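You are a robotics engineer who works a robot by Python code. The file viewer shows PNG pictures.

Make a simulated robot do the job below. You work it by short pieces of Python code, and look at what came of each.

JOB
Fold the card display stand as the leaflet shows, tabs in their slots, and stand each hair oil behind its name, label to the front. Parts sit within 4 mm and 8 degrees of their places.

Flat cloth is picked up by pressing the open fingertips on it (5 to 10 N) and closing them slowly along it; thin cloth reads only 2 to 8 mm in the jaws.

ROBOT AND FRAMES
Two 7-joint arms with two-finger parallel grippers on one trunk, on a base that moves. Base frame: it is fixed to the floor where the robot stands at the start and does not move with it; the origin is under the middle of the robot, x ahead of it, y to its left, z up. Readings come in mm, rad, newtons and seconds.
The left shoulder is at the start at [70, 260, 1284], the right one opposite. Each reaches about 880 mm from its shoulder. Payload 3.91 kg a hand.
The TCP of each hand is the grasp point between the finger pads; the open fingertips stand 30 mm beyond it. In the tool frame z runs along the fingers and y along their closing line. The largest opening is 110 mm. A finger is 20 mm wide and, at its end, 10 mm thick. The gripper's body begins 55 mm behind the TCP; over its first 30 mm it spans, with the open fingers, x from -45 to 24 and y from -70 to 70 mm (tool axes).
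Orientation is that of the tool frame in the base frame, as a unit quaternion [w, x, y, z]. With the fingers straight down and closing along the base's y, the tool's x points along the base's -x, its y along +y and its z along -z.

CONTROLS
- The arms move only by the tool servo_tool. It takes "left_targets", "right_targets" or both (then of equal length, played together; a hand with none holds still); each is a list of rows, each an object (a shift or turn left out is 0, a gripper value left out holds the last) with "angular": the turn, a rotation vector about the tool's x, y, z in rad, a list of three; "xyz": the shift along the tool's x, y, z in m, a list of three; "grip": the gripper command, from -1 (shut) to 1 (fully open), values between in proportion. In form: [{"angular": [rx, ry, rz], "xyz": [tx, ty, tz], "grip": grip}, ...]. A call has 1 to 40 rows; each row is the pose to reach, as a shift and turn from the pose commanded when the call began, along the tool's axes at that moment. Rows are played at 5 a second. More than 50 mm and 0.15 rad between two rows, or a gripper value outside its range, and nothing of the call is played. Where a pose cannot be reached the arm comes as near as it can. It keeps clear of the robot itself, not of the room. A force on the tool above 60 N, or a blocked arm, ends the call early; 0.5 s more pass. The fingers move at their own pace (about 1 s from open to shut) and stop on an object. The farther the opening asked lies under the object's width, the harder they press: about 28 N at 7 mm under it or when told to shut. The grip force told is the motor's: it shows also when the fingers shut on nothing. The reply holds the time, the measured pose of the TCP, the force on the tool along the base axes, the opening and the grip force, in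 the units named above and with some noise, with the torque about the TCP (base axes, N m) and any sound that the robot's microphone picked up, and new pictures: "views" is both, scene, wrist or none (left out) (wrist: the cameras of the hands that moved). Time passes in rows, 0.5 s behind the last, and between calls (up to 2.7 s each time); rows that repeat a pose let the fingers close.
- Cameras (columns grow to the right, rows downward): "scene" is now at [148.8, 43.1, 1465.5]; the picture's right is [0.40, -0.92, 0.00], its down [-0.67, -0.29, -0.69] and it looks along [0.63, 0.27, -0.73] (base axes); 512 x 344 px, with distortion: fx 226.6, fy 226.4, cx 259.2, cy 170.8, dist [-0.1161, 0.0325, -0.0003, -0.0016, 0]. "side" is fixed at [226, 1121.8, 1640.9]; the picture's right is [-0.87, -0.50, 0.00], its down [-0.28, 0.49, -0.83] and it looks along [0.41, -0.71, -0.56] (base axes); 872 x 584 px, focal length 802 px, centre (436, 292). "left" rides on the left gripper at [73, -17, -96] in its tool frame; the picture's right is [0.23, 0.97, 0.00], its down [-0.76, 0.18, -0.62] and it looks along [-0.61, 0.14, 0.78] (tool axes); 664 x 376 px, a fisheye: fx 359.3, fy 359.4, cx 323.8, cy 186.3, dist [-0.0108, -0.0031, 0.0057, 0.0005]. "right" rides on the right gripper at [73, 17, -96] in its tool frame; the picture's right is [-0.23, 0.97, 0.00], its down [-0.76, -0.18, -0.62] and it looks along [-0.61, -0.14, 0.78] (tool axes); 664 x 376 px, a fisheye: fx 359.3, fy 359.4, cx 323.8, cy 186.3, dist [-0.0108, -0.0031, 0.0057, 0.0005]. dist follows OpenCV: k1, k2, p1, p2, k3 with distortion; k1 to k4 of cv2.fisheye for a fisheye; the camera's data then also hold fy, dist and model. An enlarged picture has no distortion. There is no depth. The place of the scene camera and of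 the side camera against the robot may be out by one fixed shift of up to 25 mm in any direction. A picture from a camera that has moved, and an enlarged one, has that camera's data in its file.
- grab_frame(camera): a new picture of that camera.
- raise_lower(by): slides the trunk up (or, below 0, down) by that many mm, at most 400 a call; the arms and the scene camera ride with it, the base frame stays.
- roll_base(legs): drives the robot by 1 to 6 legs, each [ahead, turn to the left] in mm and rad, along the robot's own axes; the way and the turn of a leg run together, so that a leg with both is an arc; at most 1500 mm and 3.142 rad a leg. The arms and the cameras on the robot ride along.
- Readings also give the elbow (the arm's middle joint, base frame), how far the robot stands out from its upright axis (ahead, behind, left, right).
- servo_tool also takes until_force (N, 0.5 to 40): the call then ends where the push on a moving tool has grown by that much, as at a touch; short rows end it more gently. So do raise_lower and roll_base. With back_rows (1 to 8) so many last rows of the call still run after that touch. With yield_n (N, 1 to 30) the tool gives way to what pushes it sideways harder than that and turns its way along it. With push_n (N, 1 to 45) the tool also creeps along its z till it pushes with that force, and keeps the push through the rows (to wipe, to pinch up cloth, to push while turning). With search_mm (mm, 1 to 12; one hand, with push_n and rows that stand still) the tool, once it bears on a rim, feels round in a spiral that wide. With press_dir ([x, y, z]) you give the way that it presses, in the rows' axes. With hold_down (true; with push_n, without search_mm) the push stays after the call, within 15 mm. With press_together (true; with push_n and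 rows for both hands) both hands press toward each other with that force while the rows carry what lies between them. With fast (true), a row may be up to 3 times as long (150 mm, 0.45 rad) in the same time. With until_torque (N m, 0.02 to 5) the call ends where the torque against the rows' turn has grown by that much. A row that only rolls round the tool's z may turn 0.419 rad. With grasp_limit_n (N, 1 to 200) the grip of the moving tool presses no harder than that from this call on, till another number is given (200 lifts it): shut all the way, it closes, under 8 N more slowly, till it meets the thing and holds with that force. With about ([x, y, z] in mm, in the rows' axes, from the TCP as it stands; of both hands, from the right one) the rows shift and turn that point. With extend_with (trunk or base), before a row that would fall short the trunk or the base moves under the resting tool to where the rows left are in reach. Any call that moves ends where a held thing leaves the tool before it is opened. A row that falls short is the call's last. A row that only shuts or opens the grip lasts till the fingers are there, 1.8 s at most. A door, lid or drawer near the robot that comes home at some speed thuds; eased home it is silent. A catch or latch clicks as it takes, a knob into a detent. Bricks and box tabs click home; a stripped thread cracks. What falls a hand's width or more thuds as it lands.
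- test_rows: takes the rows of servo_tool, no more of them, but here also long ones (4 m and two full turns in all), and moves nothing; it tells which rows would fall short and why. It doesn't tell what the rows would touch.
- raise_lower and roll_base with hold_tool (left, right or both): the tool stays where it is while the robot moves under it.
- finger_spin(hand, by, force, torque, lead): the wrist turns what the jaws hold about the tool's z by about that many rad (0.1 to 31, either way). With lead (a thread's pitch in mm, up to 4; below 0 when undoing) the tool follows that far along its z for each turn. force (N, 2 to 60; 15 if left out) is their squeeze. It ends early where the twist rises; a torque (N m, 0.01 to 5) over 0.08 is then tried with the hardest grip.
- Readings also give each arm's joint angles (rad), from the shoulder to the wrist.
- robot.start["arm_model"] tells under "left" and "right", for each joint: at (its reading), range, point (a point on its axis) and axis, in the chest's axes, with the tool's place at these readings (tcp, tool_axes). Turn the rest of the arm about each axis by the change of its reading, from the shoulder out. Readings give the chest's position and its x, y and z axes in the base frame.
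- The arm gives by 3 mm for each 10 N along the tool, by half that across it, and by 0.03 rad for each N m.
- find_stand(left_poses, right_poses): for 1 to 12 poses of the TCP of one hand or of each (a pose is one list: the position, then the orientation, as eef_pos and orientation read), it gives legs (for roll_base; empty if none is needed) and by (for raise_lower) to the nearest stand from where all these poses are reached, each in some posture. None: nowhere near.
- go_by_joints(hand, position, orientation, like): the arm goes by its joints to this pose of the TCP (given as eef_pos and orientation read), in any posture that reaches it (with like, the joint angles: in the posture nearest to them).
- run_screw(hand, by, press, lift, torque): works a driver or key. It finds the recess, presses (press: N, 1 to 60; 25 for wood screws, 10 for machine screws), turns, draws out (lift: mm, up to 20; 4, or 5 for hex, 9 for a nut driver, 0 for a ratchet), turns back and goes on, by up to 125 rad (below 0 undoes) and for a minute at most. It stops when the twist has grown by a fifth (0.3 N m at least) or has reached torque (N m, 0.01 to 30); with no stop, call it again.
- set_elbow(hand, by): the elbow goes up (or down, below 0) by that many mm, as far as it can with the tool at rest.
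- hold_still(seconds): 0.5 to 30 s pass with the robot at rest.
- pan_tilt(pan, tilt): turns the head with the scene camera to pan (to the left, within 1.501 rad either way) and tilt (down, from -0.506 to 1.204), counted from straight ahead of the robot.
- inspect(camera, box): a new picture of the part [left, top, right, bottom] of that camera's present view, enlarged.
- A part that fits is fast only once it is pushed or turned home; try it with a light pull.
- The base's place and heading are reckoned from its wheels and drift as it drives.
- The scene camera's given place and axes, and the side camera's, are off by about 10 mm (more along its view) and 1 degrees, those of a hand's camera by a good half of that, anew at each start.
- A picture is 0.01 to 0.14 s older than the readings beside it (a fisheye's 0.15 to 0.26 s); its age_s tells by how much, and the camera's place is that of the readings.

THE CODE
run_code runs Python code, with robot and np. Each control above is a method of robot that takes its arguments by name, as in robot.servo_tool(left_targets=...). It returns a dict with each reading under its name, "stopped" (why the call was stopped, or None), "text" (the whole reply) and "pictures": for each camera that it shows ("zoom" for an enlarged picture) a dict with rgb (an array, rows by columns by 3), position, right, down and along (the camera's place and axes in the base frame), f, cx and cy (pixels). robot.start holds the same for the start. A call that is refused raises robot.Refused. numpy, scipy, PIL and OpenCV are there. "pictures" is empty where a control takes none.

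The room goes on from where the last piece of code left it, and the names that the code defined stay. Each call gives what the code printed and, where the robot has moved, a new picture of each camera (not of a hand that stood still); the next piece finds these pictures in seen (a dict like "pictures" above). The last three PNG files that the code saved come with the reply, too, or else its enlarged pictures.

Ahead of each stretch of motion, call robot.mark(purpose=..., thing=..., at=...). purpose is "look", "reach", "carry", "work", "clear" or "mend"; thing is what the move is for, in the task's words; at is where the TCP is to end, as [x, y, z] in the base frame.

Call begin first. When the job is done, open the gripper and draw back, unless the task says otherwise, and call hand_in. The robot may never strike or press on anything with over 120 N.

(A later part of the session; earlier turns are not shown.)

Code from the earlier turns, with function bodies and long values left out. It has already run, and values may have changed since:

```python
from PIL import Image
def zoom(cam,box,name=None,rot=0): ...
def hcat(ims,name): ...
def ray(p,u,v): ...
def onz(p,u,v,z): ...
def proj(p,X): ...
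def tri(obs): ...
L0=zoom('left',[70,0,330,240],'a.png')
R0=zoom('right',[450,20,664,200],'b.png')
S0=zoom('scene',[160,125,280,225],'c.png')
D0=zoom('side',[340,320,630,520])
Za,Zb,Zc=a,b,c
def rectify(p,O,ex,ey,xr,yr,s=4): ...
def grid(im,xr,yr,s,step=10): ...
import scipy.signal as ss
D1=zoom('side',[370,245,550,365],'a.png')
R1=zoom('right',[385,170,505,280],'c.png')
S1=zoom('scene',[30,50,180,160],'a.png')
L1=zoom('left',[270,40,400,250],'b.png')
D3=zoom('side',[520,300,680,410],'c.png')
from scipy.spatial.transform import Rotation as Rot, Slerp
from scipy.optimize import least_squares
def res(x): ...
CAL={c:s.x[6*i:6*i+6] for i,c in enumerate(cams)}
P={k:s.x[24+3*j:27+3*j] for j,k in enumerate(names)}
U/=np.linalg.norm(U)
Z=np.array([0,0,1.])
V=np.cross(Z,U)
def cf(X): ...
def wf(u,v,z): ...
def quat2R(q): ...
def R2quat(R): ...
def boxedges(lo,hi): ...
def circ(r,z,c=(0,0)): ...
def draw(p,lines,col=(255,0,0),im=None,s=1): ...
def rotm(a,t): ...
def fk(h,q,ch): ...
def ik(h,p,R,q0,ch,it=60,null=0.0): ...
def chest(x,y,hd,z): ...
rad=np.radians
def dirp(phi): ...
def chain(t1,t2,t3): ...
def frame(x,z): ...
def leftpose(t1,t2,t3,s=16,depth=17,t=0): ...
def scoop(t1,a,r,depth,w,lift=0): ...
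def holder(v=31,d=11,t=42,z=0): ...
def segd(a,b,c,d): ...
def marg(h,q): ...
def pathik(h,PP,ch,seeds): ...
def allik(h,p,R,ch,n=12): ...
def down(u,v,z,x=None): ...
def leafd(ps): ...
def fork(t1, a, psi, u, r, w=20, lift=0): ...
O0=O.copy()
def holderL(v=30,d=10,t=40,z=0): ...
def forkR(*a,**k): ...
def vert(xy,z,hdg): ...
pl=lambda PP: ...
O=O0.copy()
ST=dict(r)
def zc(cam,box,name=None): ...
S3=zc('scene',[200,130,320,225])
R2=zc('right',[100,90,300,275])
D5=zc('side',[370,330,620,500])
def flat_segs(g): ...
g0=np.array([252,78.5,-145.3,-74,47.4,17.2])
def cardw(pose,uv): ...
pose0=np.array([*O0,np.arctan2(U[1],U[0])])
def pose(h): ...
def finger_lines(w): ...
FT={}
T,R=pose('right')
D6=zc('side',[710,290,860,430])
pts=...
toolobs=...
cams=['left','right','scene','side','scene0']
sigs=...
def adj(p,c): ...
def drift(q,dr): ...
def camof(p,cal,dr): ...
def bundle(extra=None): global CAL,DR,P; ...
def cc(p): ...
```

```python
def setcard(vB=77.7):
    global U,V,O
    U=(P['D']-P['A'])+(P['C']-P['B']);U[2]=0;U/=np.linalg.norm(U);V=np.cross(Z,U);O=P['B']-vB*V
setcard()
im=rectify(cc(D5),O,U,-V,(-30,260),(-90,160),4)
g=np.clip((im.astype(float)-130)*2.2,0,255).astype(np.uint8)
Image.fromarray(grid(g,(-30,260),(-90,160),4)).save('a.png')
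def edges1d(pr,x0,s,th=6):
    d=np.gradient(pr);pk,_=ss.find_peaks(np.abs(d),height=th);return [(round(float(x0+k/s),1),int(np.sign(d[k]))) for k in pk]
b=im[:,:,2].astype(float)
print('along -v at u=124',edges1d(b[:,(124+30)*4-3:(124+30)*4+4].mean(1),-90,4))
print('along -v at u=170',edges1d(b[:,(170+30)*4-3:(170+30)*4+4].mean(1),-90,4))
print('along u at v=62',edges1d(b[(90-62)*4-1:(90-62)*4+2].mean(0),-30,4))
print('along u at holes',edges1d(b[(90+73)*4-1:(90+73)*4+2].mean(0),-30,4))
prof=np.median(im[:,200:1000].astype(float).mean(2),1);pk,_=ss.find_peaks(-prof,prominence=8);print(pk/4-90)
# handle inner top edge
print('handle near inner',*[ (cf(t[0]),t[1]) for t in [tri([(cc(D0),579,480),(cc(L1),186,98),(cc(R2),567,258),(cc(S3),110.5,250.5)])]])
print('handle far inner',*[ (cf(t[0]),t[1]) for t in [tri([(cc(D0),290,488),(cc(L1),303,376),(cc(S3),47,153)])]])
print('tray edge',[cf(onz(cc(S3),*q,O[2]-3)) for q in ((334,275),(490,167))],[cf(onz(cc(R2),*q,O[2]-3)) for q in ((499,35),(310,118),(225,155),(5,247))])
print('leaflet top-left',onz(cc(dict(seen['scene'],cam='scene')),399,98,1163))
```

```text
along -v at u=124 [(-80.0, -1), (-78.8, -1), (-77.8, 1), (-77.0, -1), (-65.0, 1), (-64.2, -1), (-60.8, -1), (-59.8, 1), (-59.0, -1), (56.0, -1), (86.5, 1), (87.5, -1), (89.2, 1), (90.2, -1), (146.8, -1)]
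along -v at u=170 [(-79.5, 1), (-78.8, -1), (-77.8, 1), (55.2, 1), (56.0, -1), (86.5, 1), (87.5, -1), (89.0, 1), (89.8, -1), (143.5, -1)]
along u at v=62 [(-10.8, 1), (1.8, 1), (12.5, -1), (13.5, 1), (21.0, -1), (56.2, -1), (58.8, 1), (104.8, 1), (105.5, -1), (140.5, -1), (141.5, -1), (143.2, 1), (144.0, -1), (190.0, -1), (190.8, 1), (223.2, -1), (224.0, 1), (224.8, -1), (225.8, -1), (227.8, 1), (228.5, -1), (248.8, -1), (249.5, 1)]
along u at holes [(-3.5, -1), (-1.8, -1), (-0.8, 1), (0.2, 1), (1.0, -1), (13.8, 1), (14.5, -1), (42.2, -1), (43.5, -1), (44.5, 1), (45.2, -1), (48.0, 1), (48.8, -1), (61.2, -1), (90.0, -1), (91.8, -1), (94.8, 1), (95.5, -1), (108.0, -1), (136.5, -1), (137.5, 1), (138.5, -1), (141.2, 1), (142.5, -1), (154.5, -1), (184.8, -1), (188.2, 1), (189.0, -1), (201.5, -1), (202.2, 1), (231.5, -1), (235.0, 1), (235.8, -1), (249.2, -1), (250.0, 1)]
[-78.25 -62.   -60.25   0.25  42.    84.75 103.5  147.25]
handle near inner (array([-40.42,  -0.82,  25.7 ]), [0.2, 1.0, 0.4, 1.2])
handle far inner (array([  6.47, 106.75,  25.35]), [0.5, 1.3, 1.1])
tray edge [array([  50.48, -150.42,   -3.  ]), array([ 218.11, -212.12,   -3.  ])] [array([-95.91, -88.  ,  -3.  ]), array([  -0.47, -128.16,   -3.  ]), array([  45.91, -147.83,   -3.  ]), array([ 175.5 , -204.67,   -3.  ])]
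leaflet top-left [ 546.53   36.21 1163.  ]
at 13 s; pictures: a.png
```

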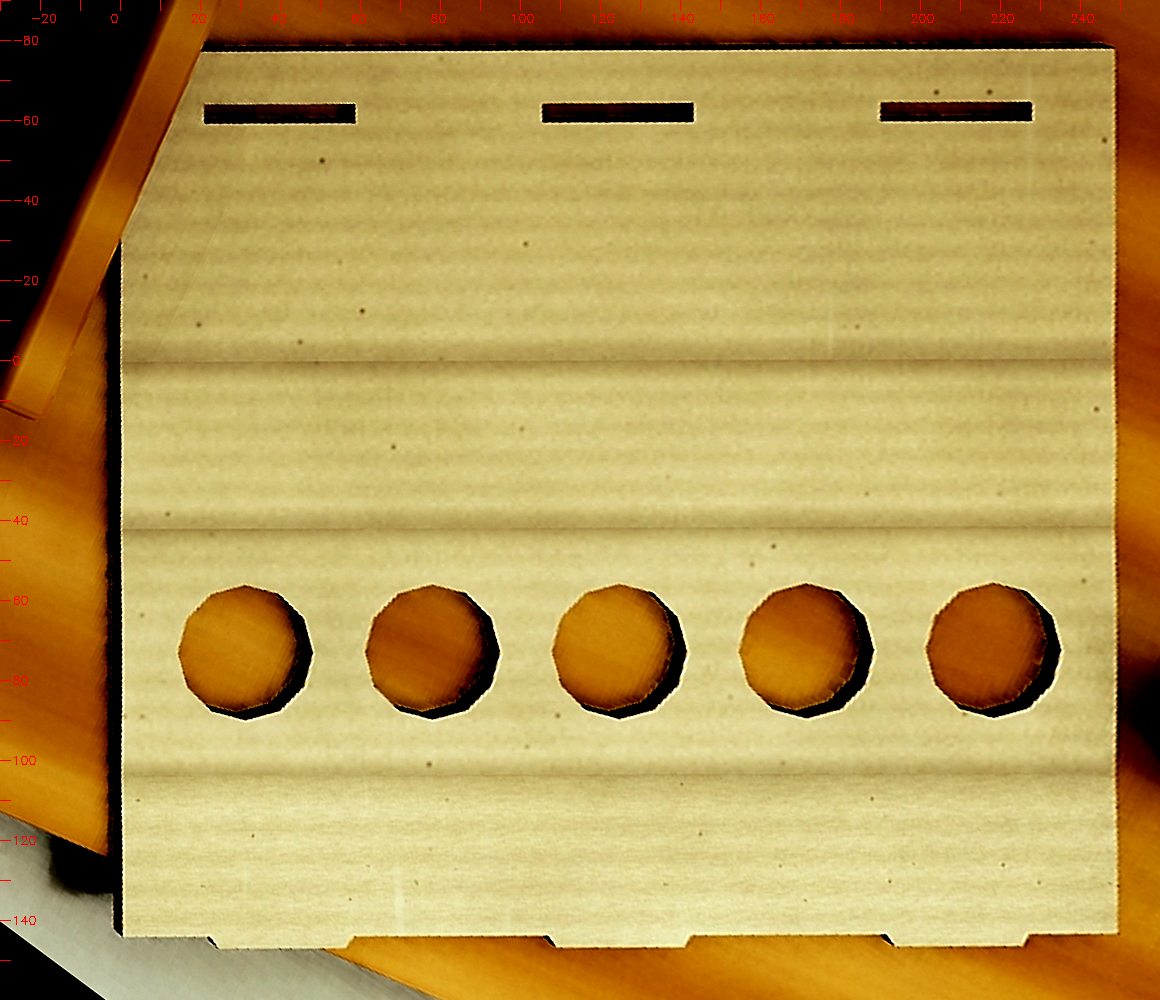

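```python
from scipy.interpolate import PchipInterpolator
from scipy.spatial.transform import RotationSpline
L1_,L2_,L3_=42.,61.7,40.
def upd(r):
    ST.update({k:v for k,v in r.items() if k!='pictures'});return r
def chnow(): return np.array(ST['chest position'],float),np.array(ST['chest axes'],float).T
def ang(A,B): return np.linalg.norm(Rot.from_matrix(A.T@B).as_rotvec())
def spline(keys,n=None,vmax=35,wmax=.13,ts=None,ease=.6):
    ps=np.array([k[0] for k in keys]);Rs=[k[1] for k in keys];ws=np.array([k[2] for k in keys],float)
    if ts is None:
        d=[max(np.linalg.norm(ps[i+1]-ps[i])/vmax,ang(Rs[i],Rs[i+1])/wmax,abs(ws[i+1]-ws[i])/15,.05) for i in range(len(keys)-1)]
        ts=np.concatenate([[0],np.cumsum(d)])
    ts=np.array(ts,float)
    if n is None: n=max(2,int(np.ceil(ts[-1]*(1+.5*ease))))
    s=np.arange(1,n+1)/n;s=(1-ease)*s+ease*(3*s**2-2*s**3);t=np.clip(s*ts[-1],0,ts[-1])
    pp=PchipInterpolator(ts,ps)(t);ww=PchipInterpolator(ts,ws)(t);RR=Slerp(ts,Rot.from_matrix(Rs))(t).as_matrix()
    return [(pp[i],RR[i],ww[i]) for i in range(n)]
CMD={}
def base_pose(h): return CMD[h] if h in CMD else pose(h)
def rows(h,path,start=None):
    p0,R0=start or base_pose(h);out=[]
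    for p,R,w in path:
        d={'xyz':[float(x) for x in R0.T@(p-p0)/1000],'angular':[float(x) for x in Rot.from_matrix(R0.T@R).as_rotvec()]}
        if w is not None and not np.isnan(w): d['grip']=float(np.clip(2*w/110-1,-1,1))
        out.append(d)
    return out
def steps(h,path):
    pp=[base_pose(h)]+path
    return round(max(np.linalg.norm(a[0]-b[0]) for a,b in zip(pp,pp[1:])),1),round(max(ang(a[1],b[1]) for a,b in zip(pp,pp[1:])),3),len(path)
def simq(h,path,null=.03):
    q=np.array(ST[h+'_joint angles']);ch=chnow();out=[]
    for p,R,w in path:
        q,ep,er,ps=ik(h,p,R,q,ch,16,null);out.append((q,ep,ps))
    return out
def test(**pa): return robot.test_rows(**{h+'_targets':rows(h,p) for h,p in pa.items()})['text']
def report(hs=('left','right')):
    for h in hs:
        p,R=pose(h)
        print(h,'tip(cf)',cf(p+30*R[:,2]),'F(uvz)',np.array([U,V,Z])@ST[h+'_force'],'T',np.array([U,V,Z])@ST[h+'_wrist_torque'],'w',ST[h+'_width'],'gf',ST[h+'_finger_force'],'\n    q',np.array(ST[h+'_joint angles']),'elbow',ST[h+'_elbow'])
def go(left=None,right=None,**kw):
    pa={h:p for h,p in (('left',left),('right',right)) if p is not None}
    r=upd(robot.servo_tool(**{h+'_targets':rows(h,p) for h,p in pa.items()},**kw))
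    for h,p in pa.items():
        if r['stopped'] or 'push_n' in kw or 'yield_n' in kw or np.linalg.norm(pose(h)[0]-p[-1][0])>12: CMD.pop(h,None)
        else: CMD[h]=(p[-1][0],p[-1][1])
        print(h,'err',pose(h)[0]-p[-1][0],round(ang(pose(h)[1],p[-1][1]),4))
    known=set(robot.start)
    print('t',r['clock'],'stopped',r['stopped'],{k:v for k,v in r.items() if k not in known},'chest z',ST['chest position'][2]);report()
    return r
def here(h,w=None): return (*base_pose(h),ST[h+'_width'] if w is None else w)
def holderL(v=32,d=10,t=40,z=0):
    R=frame(-Z,np.cos(rad(t))*U-np.sin(rad(t))*Z)
    return wf(d,v,z)-10*R[:,0]-30*R[:,2],R
def rollpath(h,goal,w,hd0,hd1,via=None,n=40):
    # roll about the vertical from heading hd0 to hd1 while the tool's z swings to the goal's
    p0,R0,w0=here(h);Rv=vert((0,0),0,hd1)[1];sw=Rot.from_matrix(goal[1]@Rv.T).as_rotvec();ks=[]
    for s in np.linspace(0,1,9):
        R=Rot.from_rotvec(sw*s**1.3).as_matrix()@vert((0,0),0,hd0+(hd1-hd0)*s)[1]
        m=(p0+goal[0])/2 if via is None else np.array(via,float)
        ks.append(((1-s)**2*p0+2*s*(1-s)*m+s*s*goal[0],R,w0+(w-w0)*s))
    ks[0]=(p0,R0,w0)
    return spline(ks,n=n,ease=.3)
gl=holderL(t=58,z=45,d=4)
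pl_=rollpath('left',gl,20,203,145.7,via=(330,620,1120))
p_,R_=forkR(0,42,0,78,142+35,w=30);gr=(p_-45*V+45*Z,R_)
pr_=rollpath('right',gr,30,203,-34.3,via=(380,250,1170))
for h,p in (('left',pl_),('right',pr_)):
    print(h,steps(h,p))
    for q,ep,ps in simq(h,p)[3::4]: print('  ',q,round(ep),ps[3].round(),round(leafd(ps)))
print(test(left=pl_,right=pr_))
```

```text
left (np.float64(18.8), np.float64(0.035), 40)
   [-0.42  2.24  0.35  2.14 -1.08  0.42  2.44] 0 [ -59.  934. 1495.] 897
   [-0.52  2.31  0.48  2.22 -0.98  0.38  2.57] 0 [ -23.  927. 1502.] 897
   [-0.65  2.4   0.63  2.28 -0.9   0.31  2.68] 0 [  26.  917. 1502.] 897
   [-0.8   2.52  0.78  2.29 -0.85  0.22  2.75] 0 [  84.  901. 1492.] 854
   [-1.04  2.56  1.07  2.25 -0.97  0.1   2.77] 9 [ 135.  904. 1440.] 802
   [-1.14  2.56  1.19  2.17 -0.98 -0.02  2.72] 61 [ 148.  909. 1412.] 789
   [-1.14  2.56  1.14  2.11 -0.86 -0.15  2.63] 131 [ 148.  909. 1410.] 790
   [-1.14  2.56  1.09  2.05 -0.74 -0.27  2.53] 201 [ 148.  910. 1409.] 793
   [-1.14  2.56  1.05  2.   -0.62 -0.39  2.4 ] 269 [ 148.  910. 1408.] 797
   [-1.14  2.56  1.    1.97 -0.51 -0.49  2.28] 328 [ 148.  911. 1406.] 801
right (np.float64(13.0), np.float64(0.122), 40)
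   [ 2.28  0.07 -1.58  2.23 -1.12  0.53 -2.1 ] 0 [ 407.  257. 1530.] 431
   [ 2.28  0.19 -1.63  2.39 -1.09  0.44 -1.69] 0 [ 424.  213. 1530.] 416
   [ 2.3   0.32 -1.7   2.5  -1.06  0.3  -1.26] 16 [ 435.  166. 1526.] 398
   [ 2.36  0.45 -1.9   2.5  -0.97  0.1  -0.88] 68 [ 433.  114. 1528.] 386
   [ 2.4   0.58 -2.15  2.5  -0.9  -0.15 -0.56] 111 [ 432.   62. 1518.] 369
   [ 2.36  0.76 -2.36  2.5  -0.86 -0.42 -0.33] 134 [ 442.    2. 1474.] 308
   [ 2.18  1.02 -2.41  2.5  -0.84 -0.63 -0.22] 122 [ 439.  -74. 1389.] 220
   [ 1.81  1.32 -2.24  2.5  -0.66 -0.72 -0.33] 82 [ 393. -146. 1294.] 166
   [ 1.34  1.45 -2.07  2.5  -0.18 -0.69 -0.52] 27 [ 351. -177. 1253.] 184
   [ 0.99  1.44 -1.97  2.45  0.2  -0.58 -0.53] 0 [ 342. -180. 1232.] 210
left hand would fall short: row 21, 22, 23, 24, 25, 26, 27, 28, 29, 30, 31, 32, 33, 34, 35, 36, 37, 38, 39, 40 (row 21: joint 1, 2 at its end (1 is at the shoulder); short by 11.0 mm and 0.017 rad; another posture of the arm reaches the last pose; with extend_with the robot looks for a place from which the rows are in reach)
right hand would fall short: row 13, 14, 15, 16, 17, 18, 19, 20, 21, 22, 23, 24, 25, 26, 27, 28, 29, 30, 31, 32, 33, 34, 35, 36, 37, 38, 39, 40 (row 13: joint 3, 4 at its end (1 is at the shoulder); short by 13.0 mm and 0.122 rad; another posture of the arm reaches the last pose; with extend_with the robot looks for a place from which the rows are in reach)
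at 13 s; pictures: scene, side
```

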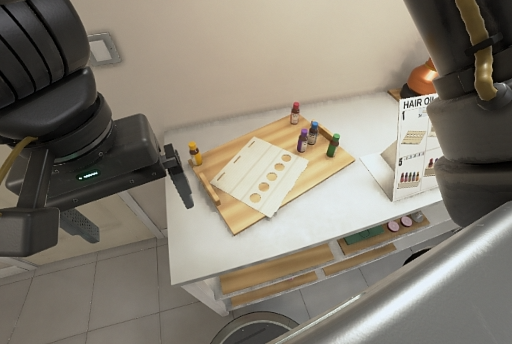

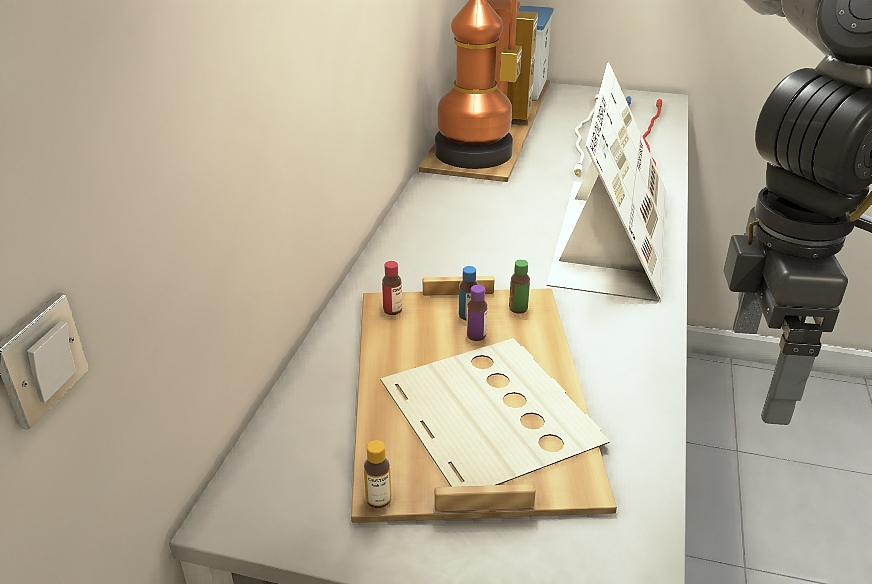

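```python
O0=O.copy()
O=O0+8*U-35*V
RP=[forkR(0,42,0,70,150,w=30,lift=-3),forkR(0,42,0,70,139,w=30),forkR(30,22,0,70,134,w=30),forkR(65,5,0,70,130,w=30),forkR(100,-10,0,70,129,w=30),down(70,80,110,U),down(70,110,42,U),down(70,42,42,U),down(70,31,20,U)]
LP=[holderL(t=58,z=100,d=-15,v=67),holderL(t=58,d=2,v=67),holderL()]
O=O0.copy()
for dz in (0,50):
    ch=chnow();ch=(ch[0]+[0,0,dz],ch[1])
    for h,PP in (('left',LP),('right',RP)):
        for o in allik(h,*PP[0],ch,16)[:3]:
            b=pathik(h,PP,ch,[o[1]])
            if b: print(dz,h,round(b[0],2));print(np.c_[b[1],b[2][:,3],[leafd(x) for x in b[2]]])
```

```text
0 left 0.45
[[   1.49    0.09   -1.64    1.64   -1.     -0.36    2.01  286.59  768.09
  1250.93  574.79]
 [   1.22    0.05   -1.58    1.42   -0.9    -0.48    1.68  271.97  745.94
  1153.24  560.95]
 [   0.97    0.18   -1.5     1.62   -0.46   -0.67    1.3   213.37  773.96
  1072.73  577.02]]
0 right 0.09
[[  -0.29    0.81   -0.03    2.3    -0.79   -0.59   -0.55  209.68 -129.32
  1024.59  221.18]
 [  -0.23    0.85   -0.12    2.29   -0.74   -0.61   -0.52  229.41 -130.55
  1031.76  215.84]
 [   0.69    1.11   -0.9     2.43   -1.08   -0.66    0.32  397.56 -108.02
  1149.41  141.73]
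 [   1.66    0.8    -1.74    2.21   -1.21   -0.27    0.8   503.78   22.31
  1305.37  157.9 ]
 [   1.84    0.37   -2.02    1.63   -1.21    0.23    0.68  511.87  176.03
  1367.72  289.88]
 [   1.79    0.26   -2.04    1.41   -1.2     0.27    0.58  508.44  219.16
  1351.09  309.77]
 [   1.62    0.17   -2.01    1.15   -1.19    0.21    0.44  504.62  255.88
  1288.39  309.93]
 [   1.64    0.35   -1.98    1.52   -1.19    0.08    0.6   519.68  187.46
  1296.65  254.62]
 [   1.59    0.37   -1.97    1.53   -1.18    0.03    0.59  520.77  179.44
  1278.87  238.66]]
0 right 0.09
[[  -0.03    1.18   -0.69    2.3    -0.21   -0.59   -0.54  294.42 -168.05
  1120.89  220.25]
 [   0.03    1.16   -0.71    2.29   -0.25   -0.61   -0.51  301.59 -161.31
  1115.24  214.16]
 [   0.78    1.13   -1.03    2.42   -1.01   -0.67    0.31  402.59 -110.25
  1163.86  138.81]
 [   1.67    0.8    -1.75    2.21   -1.2    -0.27    0.8   503.77   22.4
  1306.1   158.58]
 [   1.84    0.37   -2.02    1.63   -1.21    0.23    0.68  511.86  176.05
  1367.76  289.92]
 [   1.79    0.26   -2.04    1.41   -1.2     0.27    0.58  508.44  219.17
  1351.09  309.78]
 [   1.62    0.17   -2.01    1.15   -1.19    0.21    0.44  504.62  255.88
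  1288.39  309.93]
 [   1.64    0.35   -1.98    1.52   -1.19    0.08    0.6   519.68  187.46
  1296.65  254.62]
 [   1.59    0.37   -1.97    1.53   -1.18    0.03    0.59  520.77  179.44
  1278.87  238.66]]
0 right 0.09
[[   0.38    1.27   -1.26    2.3     0.04   -0.59   -0.54  336.71 -162.09
  1158.76  209.03]
 [   0.38    1.25   -1.2     2.29   -0.03   -0.61   -0.5   339.54 -157.19
  1151.69  203.14]
 [   0.93    1.16   -1.24    2.42   -0.9    -0.68    0.29  410.6  -111.59
  1186.23  135.29]
 [   1.67    0.79   -1.76    2.21   -1.2    -0.27    0.8   503.73   22.67
  1308.04  160.43]
 [   1.84    0.37   -2.02    1.63   -1.21    0.23    0.68  511.83  176.08
  1367.87  290.01]
 [   1.79    0.26   -2.04    1.41   -1.2     0.27    0.58  508.43  219.17
  1351.1   309.78]
 [   1.62    0.17   -2.01    1.15   -1.19    0.21    0.44  504.62  255.88
  1288.39  309.93]
 [   1.64    0.35   -1.98    1.52   -1.19    0.08    0.6   519.68  187.46
  1296.65  254.62]
 [   1.59    0.37   -1.97    1.53   -1.18    0.03    0.59  520.77  179.45
  1278.87  238.66]]
50 left 0.44
[[   1.32    0.09   -1.56    1.57   -1.     -0.46    1.85  276.34  765.76
  1240.48  574.77]
 [   1.08    0.04   -1.52    1.31   -0.82   -0.52    1.49  254.28  735.15
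  1157.5   560.93]
 [   0.86    0.16   -1.49    1.5    -0.34   -0.61    1.12  192.4   758.86
  1088.78  577.01]]
50 right 0.2
[[  -0.33    0.57    0.1     2.15   -0.87   -0.56   -0.82  156.57  -80.16
  1024.96  232.23]
 [  -0.29    0.63    0.01    2.15   -0.8    -0.57   -0.78  175.92  -88.5
  1032.52  226.87]
 [   0.33    1.     -0.61    2.31   -1.02   -0.71    0.02  351.34 -107.5
  1134.77  162.82]
 [   1.47    0.8    -1.66    2.15   -1.2    -0.39    0.7   502.49   20.78
  1302.69  155.4 ]
 [   1.71    0.37   -1.98    1.59   -1.21    0.13    0.64  518.84  178.71
  1373.74  296.24]
 [   1.67    0.26   -2.      1.35   -1.19    0.18    0.54  513.01  222.29
  1358.34  317.63]
 [   1.5     0.15   -1.96    1.04   -1.18    0.14    0.36  500.33  262.31
  1294.86  320.36]
 [   1.51    0.34   -1.94    1.43   -1.18   -0.      0.53  517.97  190.81
  1301.18  260.05]
 [   1.46    0.36   -1.92    1.44   -1.17   -0.05    0.51  516.95  182.89
  1283.31  244.31]]
50 right 0.2
[[   0.48    1.2    -1.51    2.16    0.22   -0.52   -0.63  348.32 -145.09
  1189.07  203.34]
 [   0.42    1.18   -1.4     2.16    0.15   -0.54   -0.61  345.4  -142.79
  1180.73  200.89]
 [   0.79    1.16   -1.31    2.31   -0.62   -0.72    0.02  396.65 -115.87
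  1213.01  144.28]
 [   1.5     0.8    -1.71    2.15   -1.17   -0.38    0.71  503.37   21.81
  1309.55  161.64]
 [   1.71    0.37   -1.99    1.59   -1.21    0.13    0.64  518.77  178.87
  1374.21  296.7 ]
 [   1.67    0.26   -2.      1.35   -1.19    0.18    0.54  513.01  222.3
  1358.38  317.67]
 [   1.5     0.15   -1.96    1.04   -1.18    0.14    0.36  500.33  262.31
  1294.87  320.36]
 [   1.51    0.34   -1.94    1.43   -1.18   -0.      0.53  517.97  190.81
  1301.18  260.05]
 [   1.46    0.36   -1.92    1.44   -1.17   -0.05    0.51  516.95  182.89
  1283.31  244.31]]
50 right 0.2
[[  -0.08    1.09   -0.72    2.16   -0.12   -0.52   -0.69  278.67 -157.19
  1139.96  228.39]
 [  -0.03    1.08   -0.74    2.16   -0.15   -0.54   -0.66  285.81 -151.03
  1135.8   222.68]
 [   0.49    1.09   -0.88    2.31   -0.84   -0.72    0.02  371.51 -115.73
  1170.32  153.47]
 [   1.47    0.8    -1.67    2.15   -1.2    -0.39    0.7   502.66   20.96
  1303.95  156.53]
 [   1.71    0.37   -1.98    1.59   -1.21    0.13    0.64  518.83  178.74
  1373.82  296.33]
 [   1.67    0.26   -2.      1.35   -1.19    0.18    0.54  513.01  222.29
  1358.34  317.64]
 [   1.5     0.15   -1.96    1.04   -1.18    0.14    0.36  500.33  262.31
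  1294.87  320.36]
 [   1.51    0.34   -1.94    1.43   -1.18   -0.      0.53  517.97  190.81
  1301.18  260.05]
 [   1.46    0.36   -1.92    1.44   -1.17   -0.05    0.51  516.95  182.89
  1283.31  244.31]]
at 13 s; pictures: none, as the robot has not moved
```

```python
O=O0+8*U-35*V
for a_,psi in ((42,0),(50,0),(42,20)):
    RP=[forkR(0,a_,psi,70,150,w=30,lift=-3),forkR(0,a_,psi,70,139,w=30),forkR(30,a_-15,psi*.7,70,134,w=30),forkR(65,12,psi*.3,70,130,w=30),forkR(100,-10,0,70,129,w=30),down(70,80,110,U),down(70,110,42,U),down(70,42,42,U),down(70,31,20,U)]
    gr=(RP[0][0]-10*V+50*Z,RP[0][1])
    pr_=rollpath('right',gr,30,203,-34.3,via=(470,330,1080),n=24)
    print(a_,psi,test(right=pr_+[(p,R,30) for p,R in RP]))
O=O0.copy()
```

```text
42 0 right hand would fall short: row 12, 13, 14, 15, 16, 17, 18, 19, 20, 21, 22, 23, 24, 25, 26, 27, 28, 29, 30, 31, 32, 33 (row 12: joint 3, 4 at its end (1 is at the shoulder); short by 6.0 mm and 0.052 rad; another posture of the arm reaches the last pose; with extend_with the robot looks for a place from which the rows are in reach)
50 0 right hand would fall short: row 15, 16, 17, 18, 19, 20, 21, 22, 23, 24, 25, 26, 27, 28, 29, 30, 31, 32, 33 (row 15: joint 3, 4 at its end (1 is at the shoulder); short by 14.0 mm and 0.157 rad; another posture of the arm reaches the last pose; with extend_with the robot looks for a place from which the rows are in reach)
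42 20 right hand would fall short: row 12, 13, 14, 15, 16, 17, 18, 19, 20, 21, 22, 23, 24, 25, 26, 27, 28, 29, 30, 31, 32, 33 (row 12: joint 3, 4 at its end (1 is at the shoulder); short by 20.0 mm and 0.209 rad; another posture of the arm reaches the last pose; with extend_with the robot looks for a place from which the rows are in reach)
at 13 s; pictures: scene, side
```

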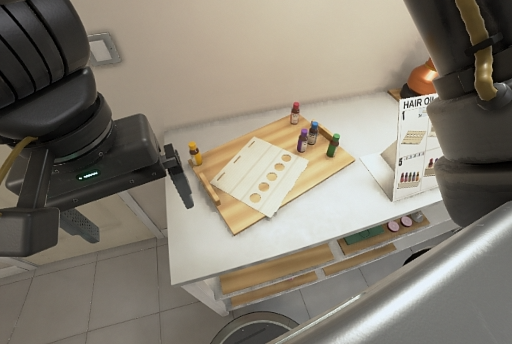

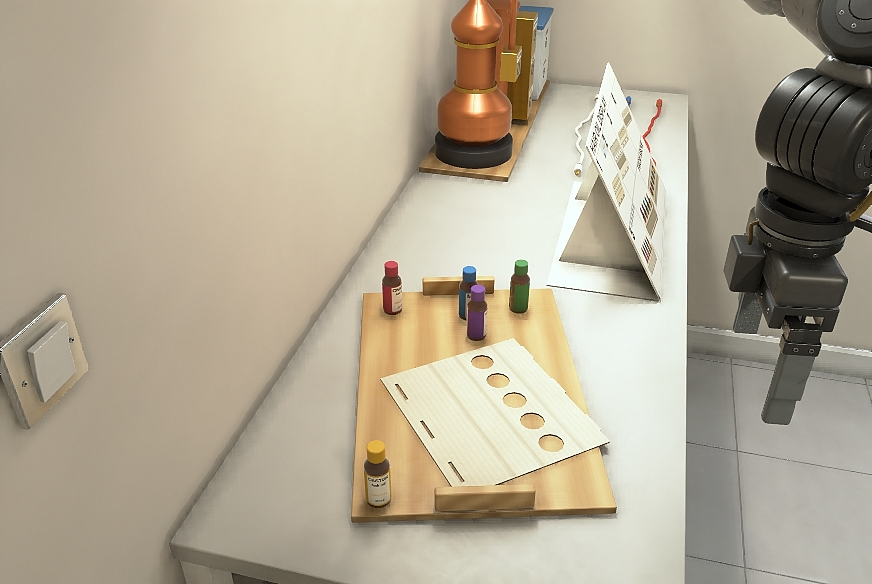

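```python
ch=chnow();ch=(ch[0]+[0,0,80],ch[1])
O=O0+8*U-35*V
p_,R_=forkR(0,42,0,70,160,w=30);gr=(p_+50*Z,R_)
O=O0.copy()
gl=holderL(t=58,z=90,d=-10)
like={}
for h,g,sd_ in (('right',gr,[0.7,1.1,-1.5,2.15,0,-.55,-.6]),('left',gl,[1.3,.09,-1.56,1.5,-.9,-.5,1.8])):
    q1,ep,er,ps=ik(h,*g,sd_,ch,60,.05);like[h]=q1;q0=np.array(ST[h+'_joint angles']);print(h,q1,ep,g[0])
    p0=fk(h,q0,ch)[0]
    for s in np.linspace(0,1,9):
        p,R,ps,_=fk(h,q0+(q1-q0)*s,ch)
        print('  ',p.round(),R[:,2],'elbow',ps[3].round(),round(leafd(ps)),'dev',round(segd(p,p,p0,g[0])))
```

```text
right [ 0.46  1.26 -1.48  2.24  0.2  -0.54 -0.61] 0.004491191421272607 [442.94 225.79 951.66]
   [ 256.  500. 1295.] [-0. -0. -1.] elbow [ 396.  299. 1599.] 478 dev 0
   [ 261.  523. 1271.] [-0.28  0.2  -0.94] elbow [ 463.  260. 1530.] 440 dev 33
   [ 276.  539. 1251.] [-0.47  0.41 -0.78] elbow [ 506.  212. 1449.] 370 dev 60
   [ 305.  544. 1226.] [-0.52  0.62 -0.59] elbow [ 523.  154. 1368.] 275 dev 85
   [ 346.  531. 1188.] [-0.42  0.8  -0.43] elbow [ 513.   89. 1295.] 180 dev 108
   [ 390.  495. 1136.] [-0.22  0.91 -0.36] elbow [ 483.   21. 1242.] 115 dev 121
   [ 426.  431. 1071.] [ 0.02  0.92 -0.39] elbow [ 438.  -46. 1213.] 122 dev 112
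   [ 445.  340. 1005.] [ 0.25  0.82 -0.51] elbow [ 388. -107. 1212.] 159 dev 73
   [443. 226. 952.] [ 0.42  0.61 -0.67] elbow [ 343. -157. 1236.] 201 dev 0
left [ 1.23  0.1  -1.56  1.52 -0.94 -0.5   1.73] 0.002661563374703418 [498.83 477.24 994.17]
   [ 151.  960. 1236.] [ 0. -0. -1.] elbow [ -86.  943. 1559.] 912 dev 0
   [ 122.  999. 1183.] [ 0.17 -0.07 -0.98] elbow [-154.  966. 1484.] 912 dev 73
   [ 124. 1001. 1104.] [ 0.29 -0.15 -0.94] elbow [-181.  977. 1389.] 912 dev 141
   [ 166.  962. 1024.] [ 0.38 -0.25 -0.89] elbow [-163.  977. 1293.] 912 dev 195
   [241. 887. 963.] [ 0.42 -0.35 -0.84] elbow [-102.  964. 1214.] 912 dev 213
   [328. 787. 936.] [ 0.41 -0.42 -0.81] elbow [ -11.  938. 1165.] 912 dev 191
   [406. 675. 940.] [ 0.38 -0.45 -0.81] elbow [  92.  896. 1155.] 817 dev 137
   [462. 567. 963.] [ 0.38 -0.41 -0.83] elbow [ 190.  838. 1182.] 690 dev 68
   [499. 477. 994.] [ 0.44 -0.3  -0.85] elbow [ 265.  764. 1236.] 577 dev 0
at 13 s; pictures: none, as the robot has not moved
```

```python
def mark(purpose,thing,at): robot.mark(purpose=purpose,thing=thing,at=[float(x) for x in at])
def gj(h,g,lk):
    r=upd(robot.go_by_joints(hand=h,position=[float(x) for x in g[0]],orientation=R2quat(g[1]),like=[float(x) for x in lk]));CMD.pop(h,None)
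    print(r['stopped'],r['clock'],pose(h)[0]-g[0]);return r
gr=(gr[0]+45*Z,gr[1]);gl=holderL(t=58,z=135,d=-30)
mark('reach','tab edge of the card display stand',gr[0])
upd(robot.raise_lower(by=80))
gj('right',gr,like['right'])
mark('reach','base of the card display stand',gl[0])
gj('left',gl,like['left'])
report();print(ST['chest position'])
```

```text
None 18.6 [-0.94 -1.09  0.04]
None 23.1 [ 1.2  -0.3   0.43]
left tip(cf) [-20.4   32.51 140.7 ] F(uvz) [-0.91 -0.26 -0.3 ] T [ 0.   -0.04 -0.02] w 110.0 gf 0.1 
    q [ 1.26  0.14 -1.46  1.66 -1.1  -0.52  1.86] elbow [265.7, 784.9, 1250.9]
right tip(cf) [  78.01 -186.22  103.4 ] F(uvz) [ 0.11 -0.17 -0.2 ] T [-0.01  0.02  0.  ] w 110.0 gf 0.0 
    q [ 0.58  1.34 -1.5   2.35  0.1  -0.59 -0.52] elbow [345.8, -165.8, 1268.2]
[-22.4, 352.6, 1363.5]
at 23 s; pictures: scene, right, left, side
```

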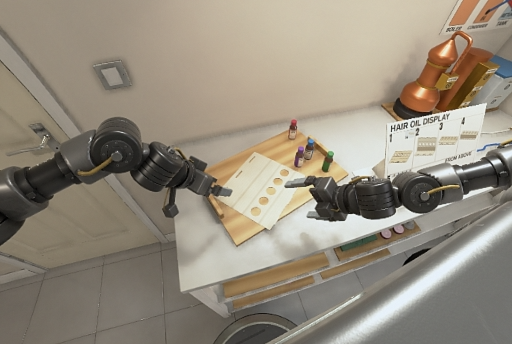

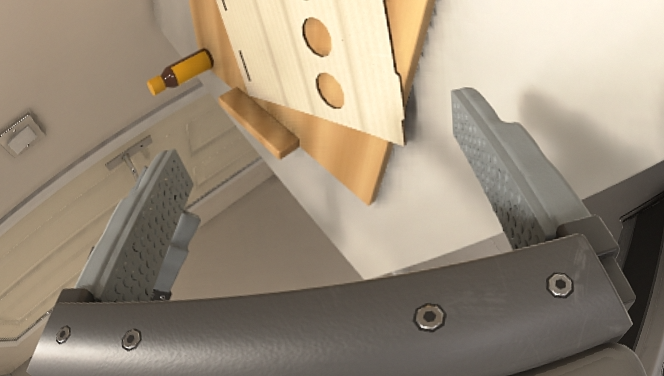

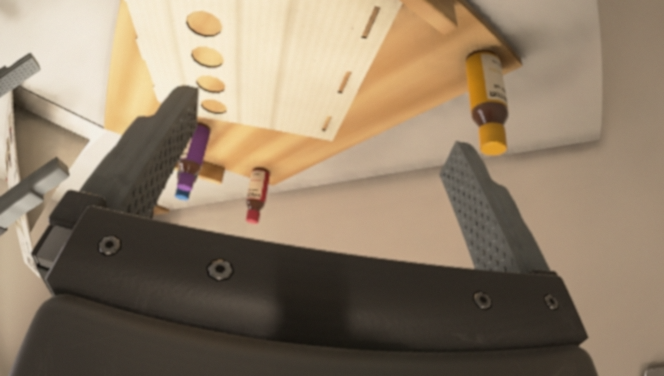

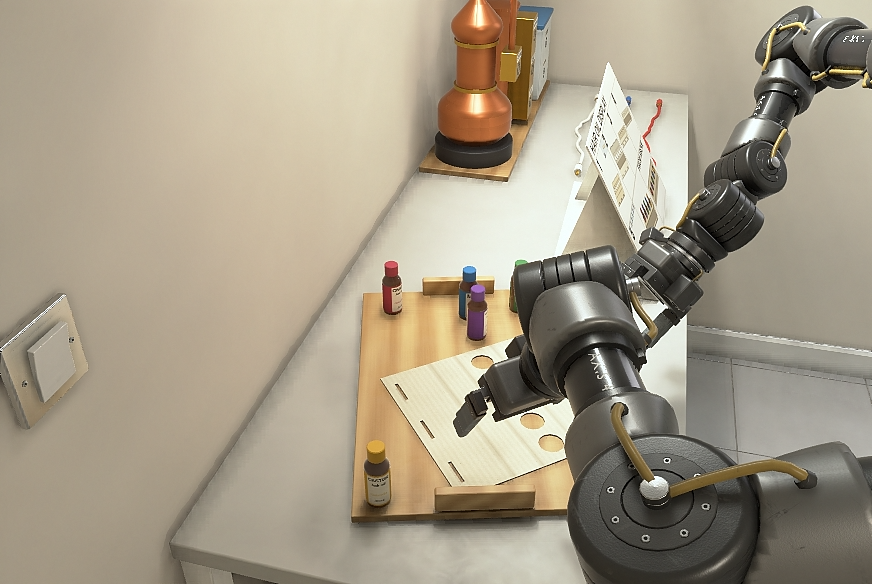

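```python
W=249.;HU=31+46.8*np.arange(5)
def card_lines(t1=0,t2=0,t3=0,off=1.5):
    # outline on the inner face (off=+1.5) or outer face (off=-1.5)
    h1,h2,h3,h4=chain(t1,t2,t3);L=[]
    L.append([wf(*q,0) for q in ((0,0),(0,77.7),(W,77.7),(W,0),(0,0))])
    for c in (40,124.5,209): L.append([wf(*q,0) for q in ((c-19,59.5),(c+19,59.5),(c+19,64.2),(c-19,64.2),(c-19,59.5))])
    def pn(h,a): return lambda u,s:h+u*U+s*dirp(a)+off*dirp(a+90)
    f=pn(h1,t1);L.append([f(*q) for q in ((0,0),(0,L1_),(W,L1_),(W,0))])
    f=pn(h2,t1+t2);L.append([f(*q) for q in ((0,0),(0,L2_),(W,L2_),(W,0))])
    for c in HU: L.append([f(c+16.8*np.cos(a),L2_/2+16.8*np.sin(a)) for a in rad(np.arange(13)*30)])
    f=pn(h3,t1+t2+t3);e=[(0,0),(0,40)]
    for c in (40,124.5,209): e+=[(c-18,40),(c-16,43),(c+16,43),(c+18,40)]
    L.append([f(*q) for q in e+[(W,40),(W,0)]])
    return [np.array(l) for l in L]
R3=zc('right',[200,0,430,215]);L2=zc('left',[170,0,420,200]);S4=zc('scene',[200,140,320,235])
HND=[np.array([wf(-40.4,-.8,25.5),wf(6.5,106.7,25.5)])]
for p,nm in ((R3,'a.png'),(L2,'b.png')):
    Image.fromarray(draw(cc(p),card_lines()+HND,s=1.5)).save(nm)
```

```text
at 23 s; pictures: a.png, b.png
```

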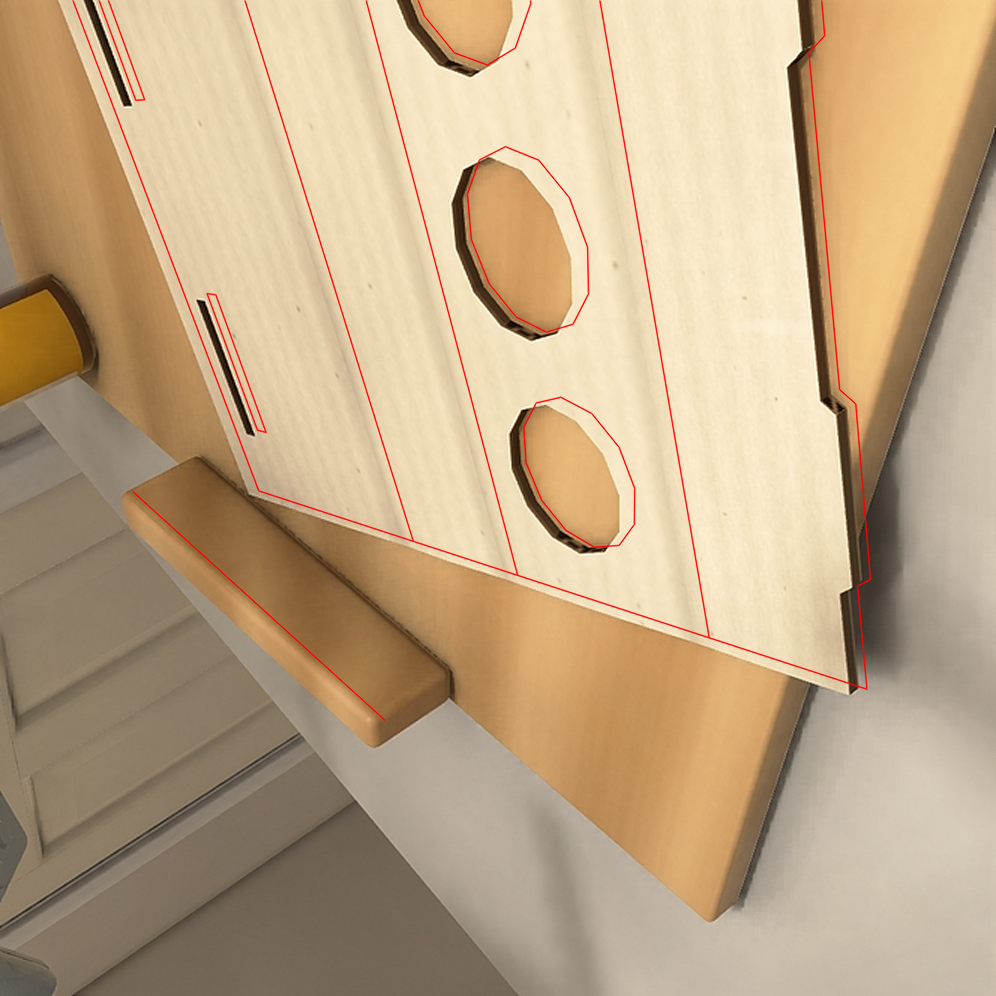

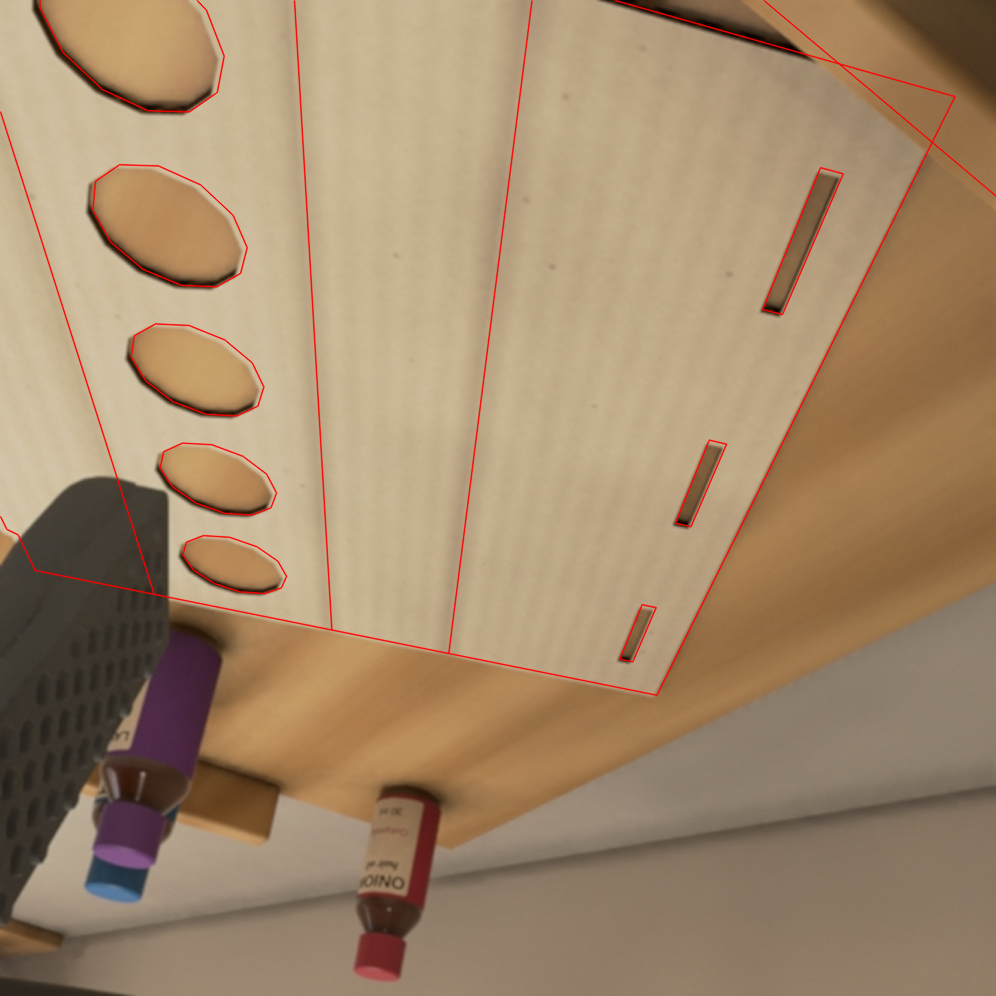

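```python
g=holderL(t=58,z=0)
mark('reach','base of the card display stand',g[0])
p1=spline([here('left'),(*holderL(t=58,z=45,d=8),20),(*holderL(t=58,z=7),20)],vmax=25)
print(steps('left',p1),test(left=p1))
go(left=p1)
p2=[(*holderL(t=58,z=z),20) for z in np.arange(5.5,-6,-1.5)]
r=go(left=p2,until_force=3)
print(r['text'][:300])
L3=zc('left',[170,0,470,230]);R4=zc('right',[190,40,340,190])
for p,nm in ((L3,'a.png'),(R4,'b.png')):
    Image.fromarray(draw(cc(p),card_lines()+HND,s=1.2)).save(nm)
```

```text
(np.float64(18.0), np.float64(0.001), 10) every row is in reach
left err [-1.16 -0.17 -0.07] 0.0038
t 25.6 stopped None {"left joints allow a turn about the tool's z of": [5.236, -2.618]} chest z 1362.6
left tip(cf) [17.6  31.18 12.21] F(uvz) [-0.03  0.58  0.6 ] T [-0.01  0.01 -0.03] w 20.2 gf 0.1 
    q [ 1.09  0.03 -1.61  1.27 -0.74 -0.48  1.49] elbow [252.8, 733.1, 1185.3]
right tip(cf) [  78.12 -186.38  103.4 ] F(uvz) [ 0.2  -0.11  0.3 ] T [ 0.01 -0.02  0.  ] w 110.0 gf 0.1 
    q [ 0.58  1.34 -1.5   2.36  0.1  -0.59 -0.52] elbow [342.1, -163.2, 1268.6]
left err [-2.56 -0.87  5.53] 0.0067
t 27.3 stopped stopped in row 6 (left hand): the force on the tool changed by as much as was asked; the commanded pose now lies on the row's line, as far along as the tool got {"left joints allow a turn about the tool's z of": [5.236, -2.618], 'stopped in row 6 (left hand)': "the force on the tool changed by as much as was asked; the commanded pose now lies on the row's line, as far along as the tool got"} chest z 1362.8
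left tip(cf) [16.77 29.83  5.77] F(uvz) [0.75 0.15 1.  ] T [-0.02 -0.01  0.  ] w 20.2 gf 0.1 
    q [ 1.08  0.02 -1.61  1.25 -0.73 -0.47  1.47] elbow [254.0, 729.8, 1180.5]
right tip(cf) [  78.04 -186.44  103.3 ] F(uvz) [ 0.39 -0.22  0.  ] T [-0.01 -0.01  0.02] w 110.0 gf 0.1 
    q [ 0.58  1.34 -1.5   2.36  0.1  -0.59 -0.52] elbow [342.1, -163.2, 1268.6]
clock: 27.3
left_eef_pos: [512.8, 465.1, 904.7]
left_orientation: [0.262, 0.286, 0.918, -0.08]
left_force: [0.7, -0.3, 1.0]
left_wrist_torque: [-0.02, 0.0, 0.0]
left_width: 20.2
left_finger_force: 0.1
left_joint angles: [1.079, 0.024, -1.614, 1.253, -0.73, -0.473, 1.471]
left_elbow: [254.0, 729.8, 1
at 27 s; pictures: scene, left, side, a.png, b.png
```

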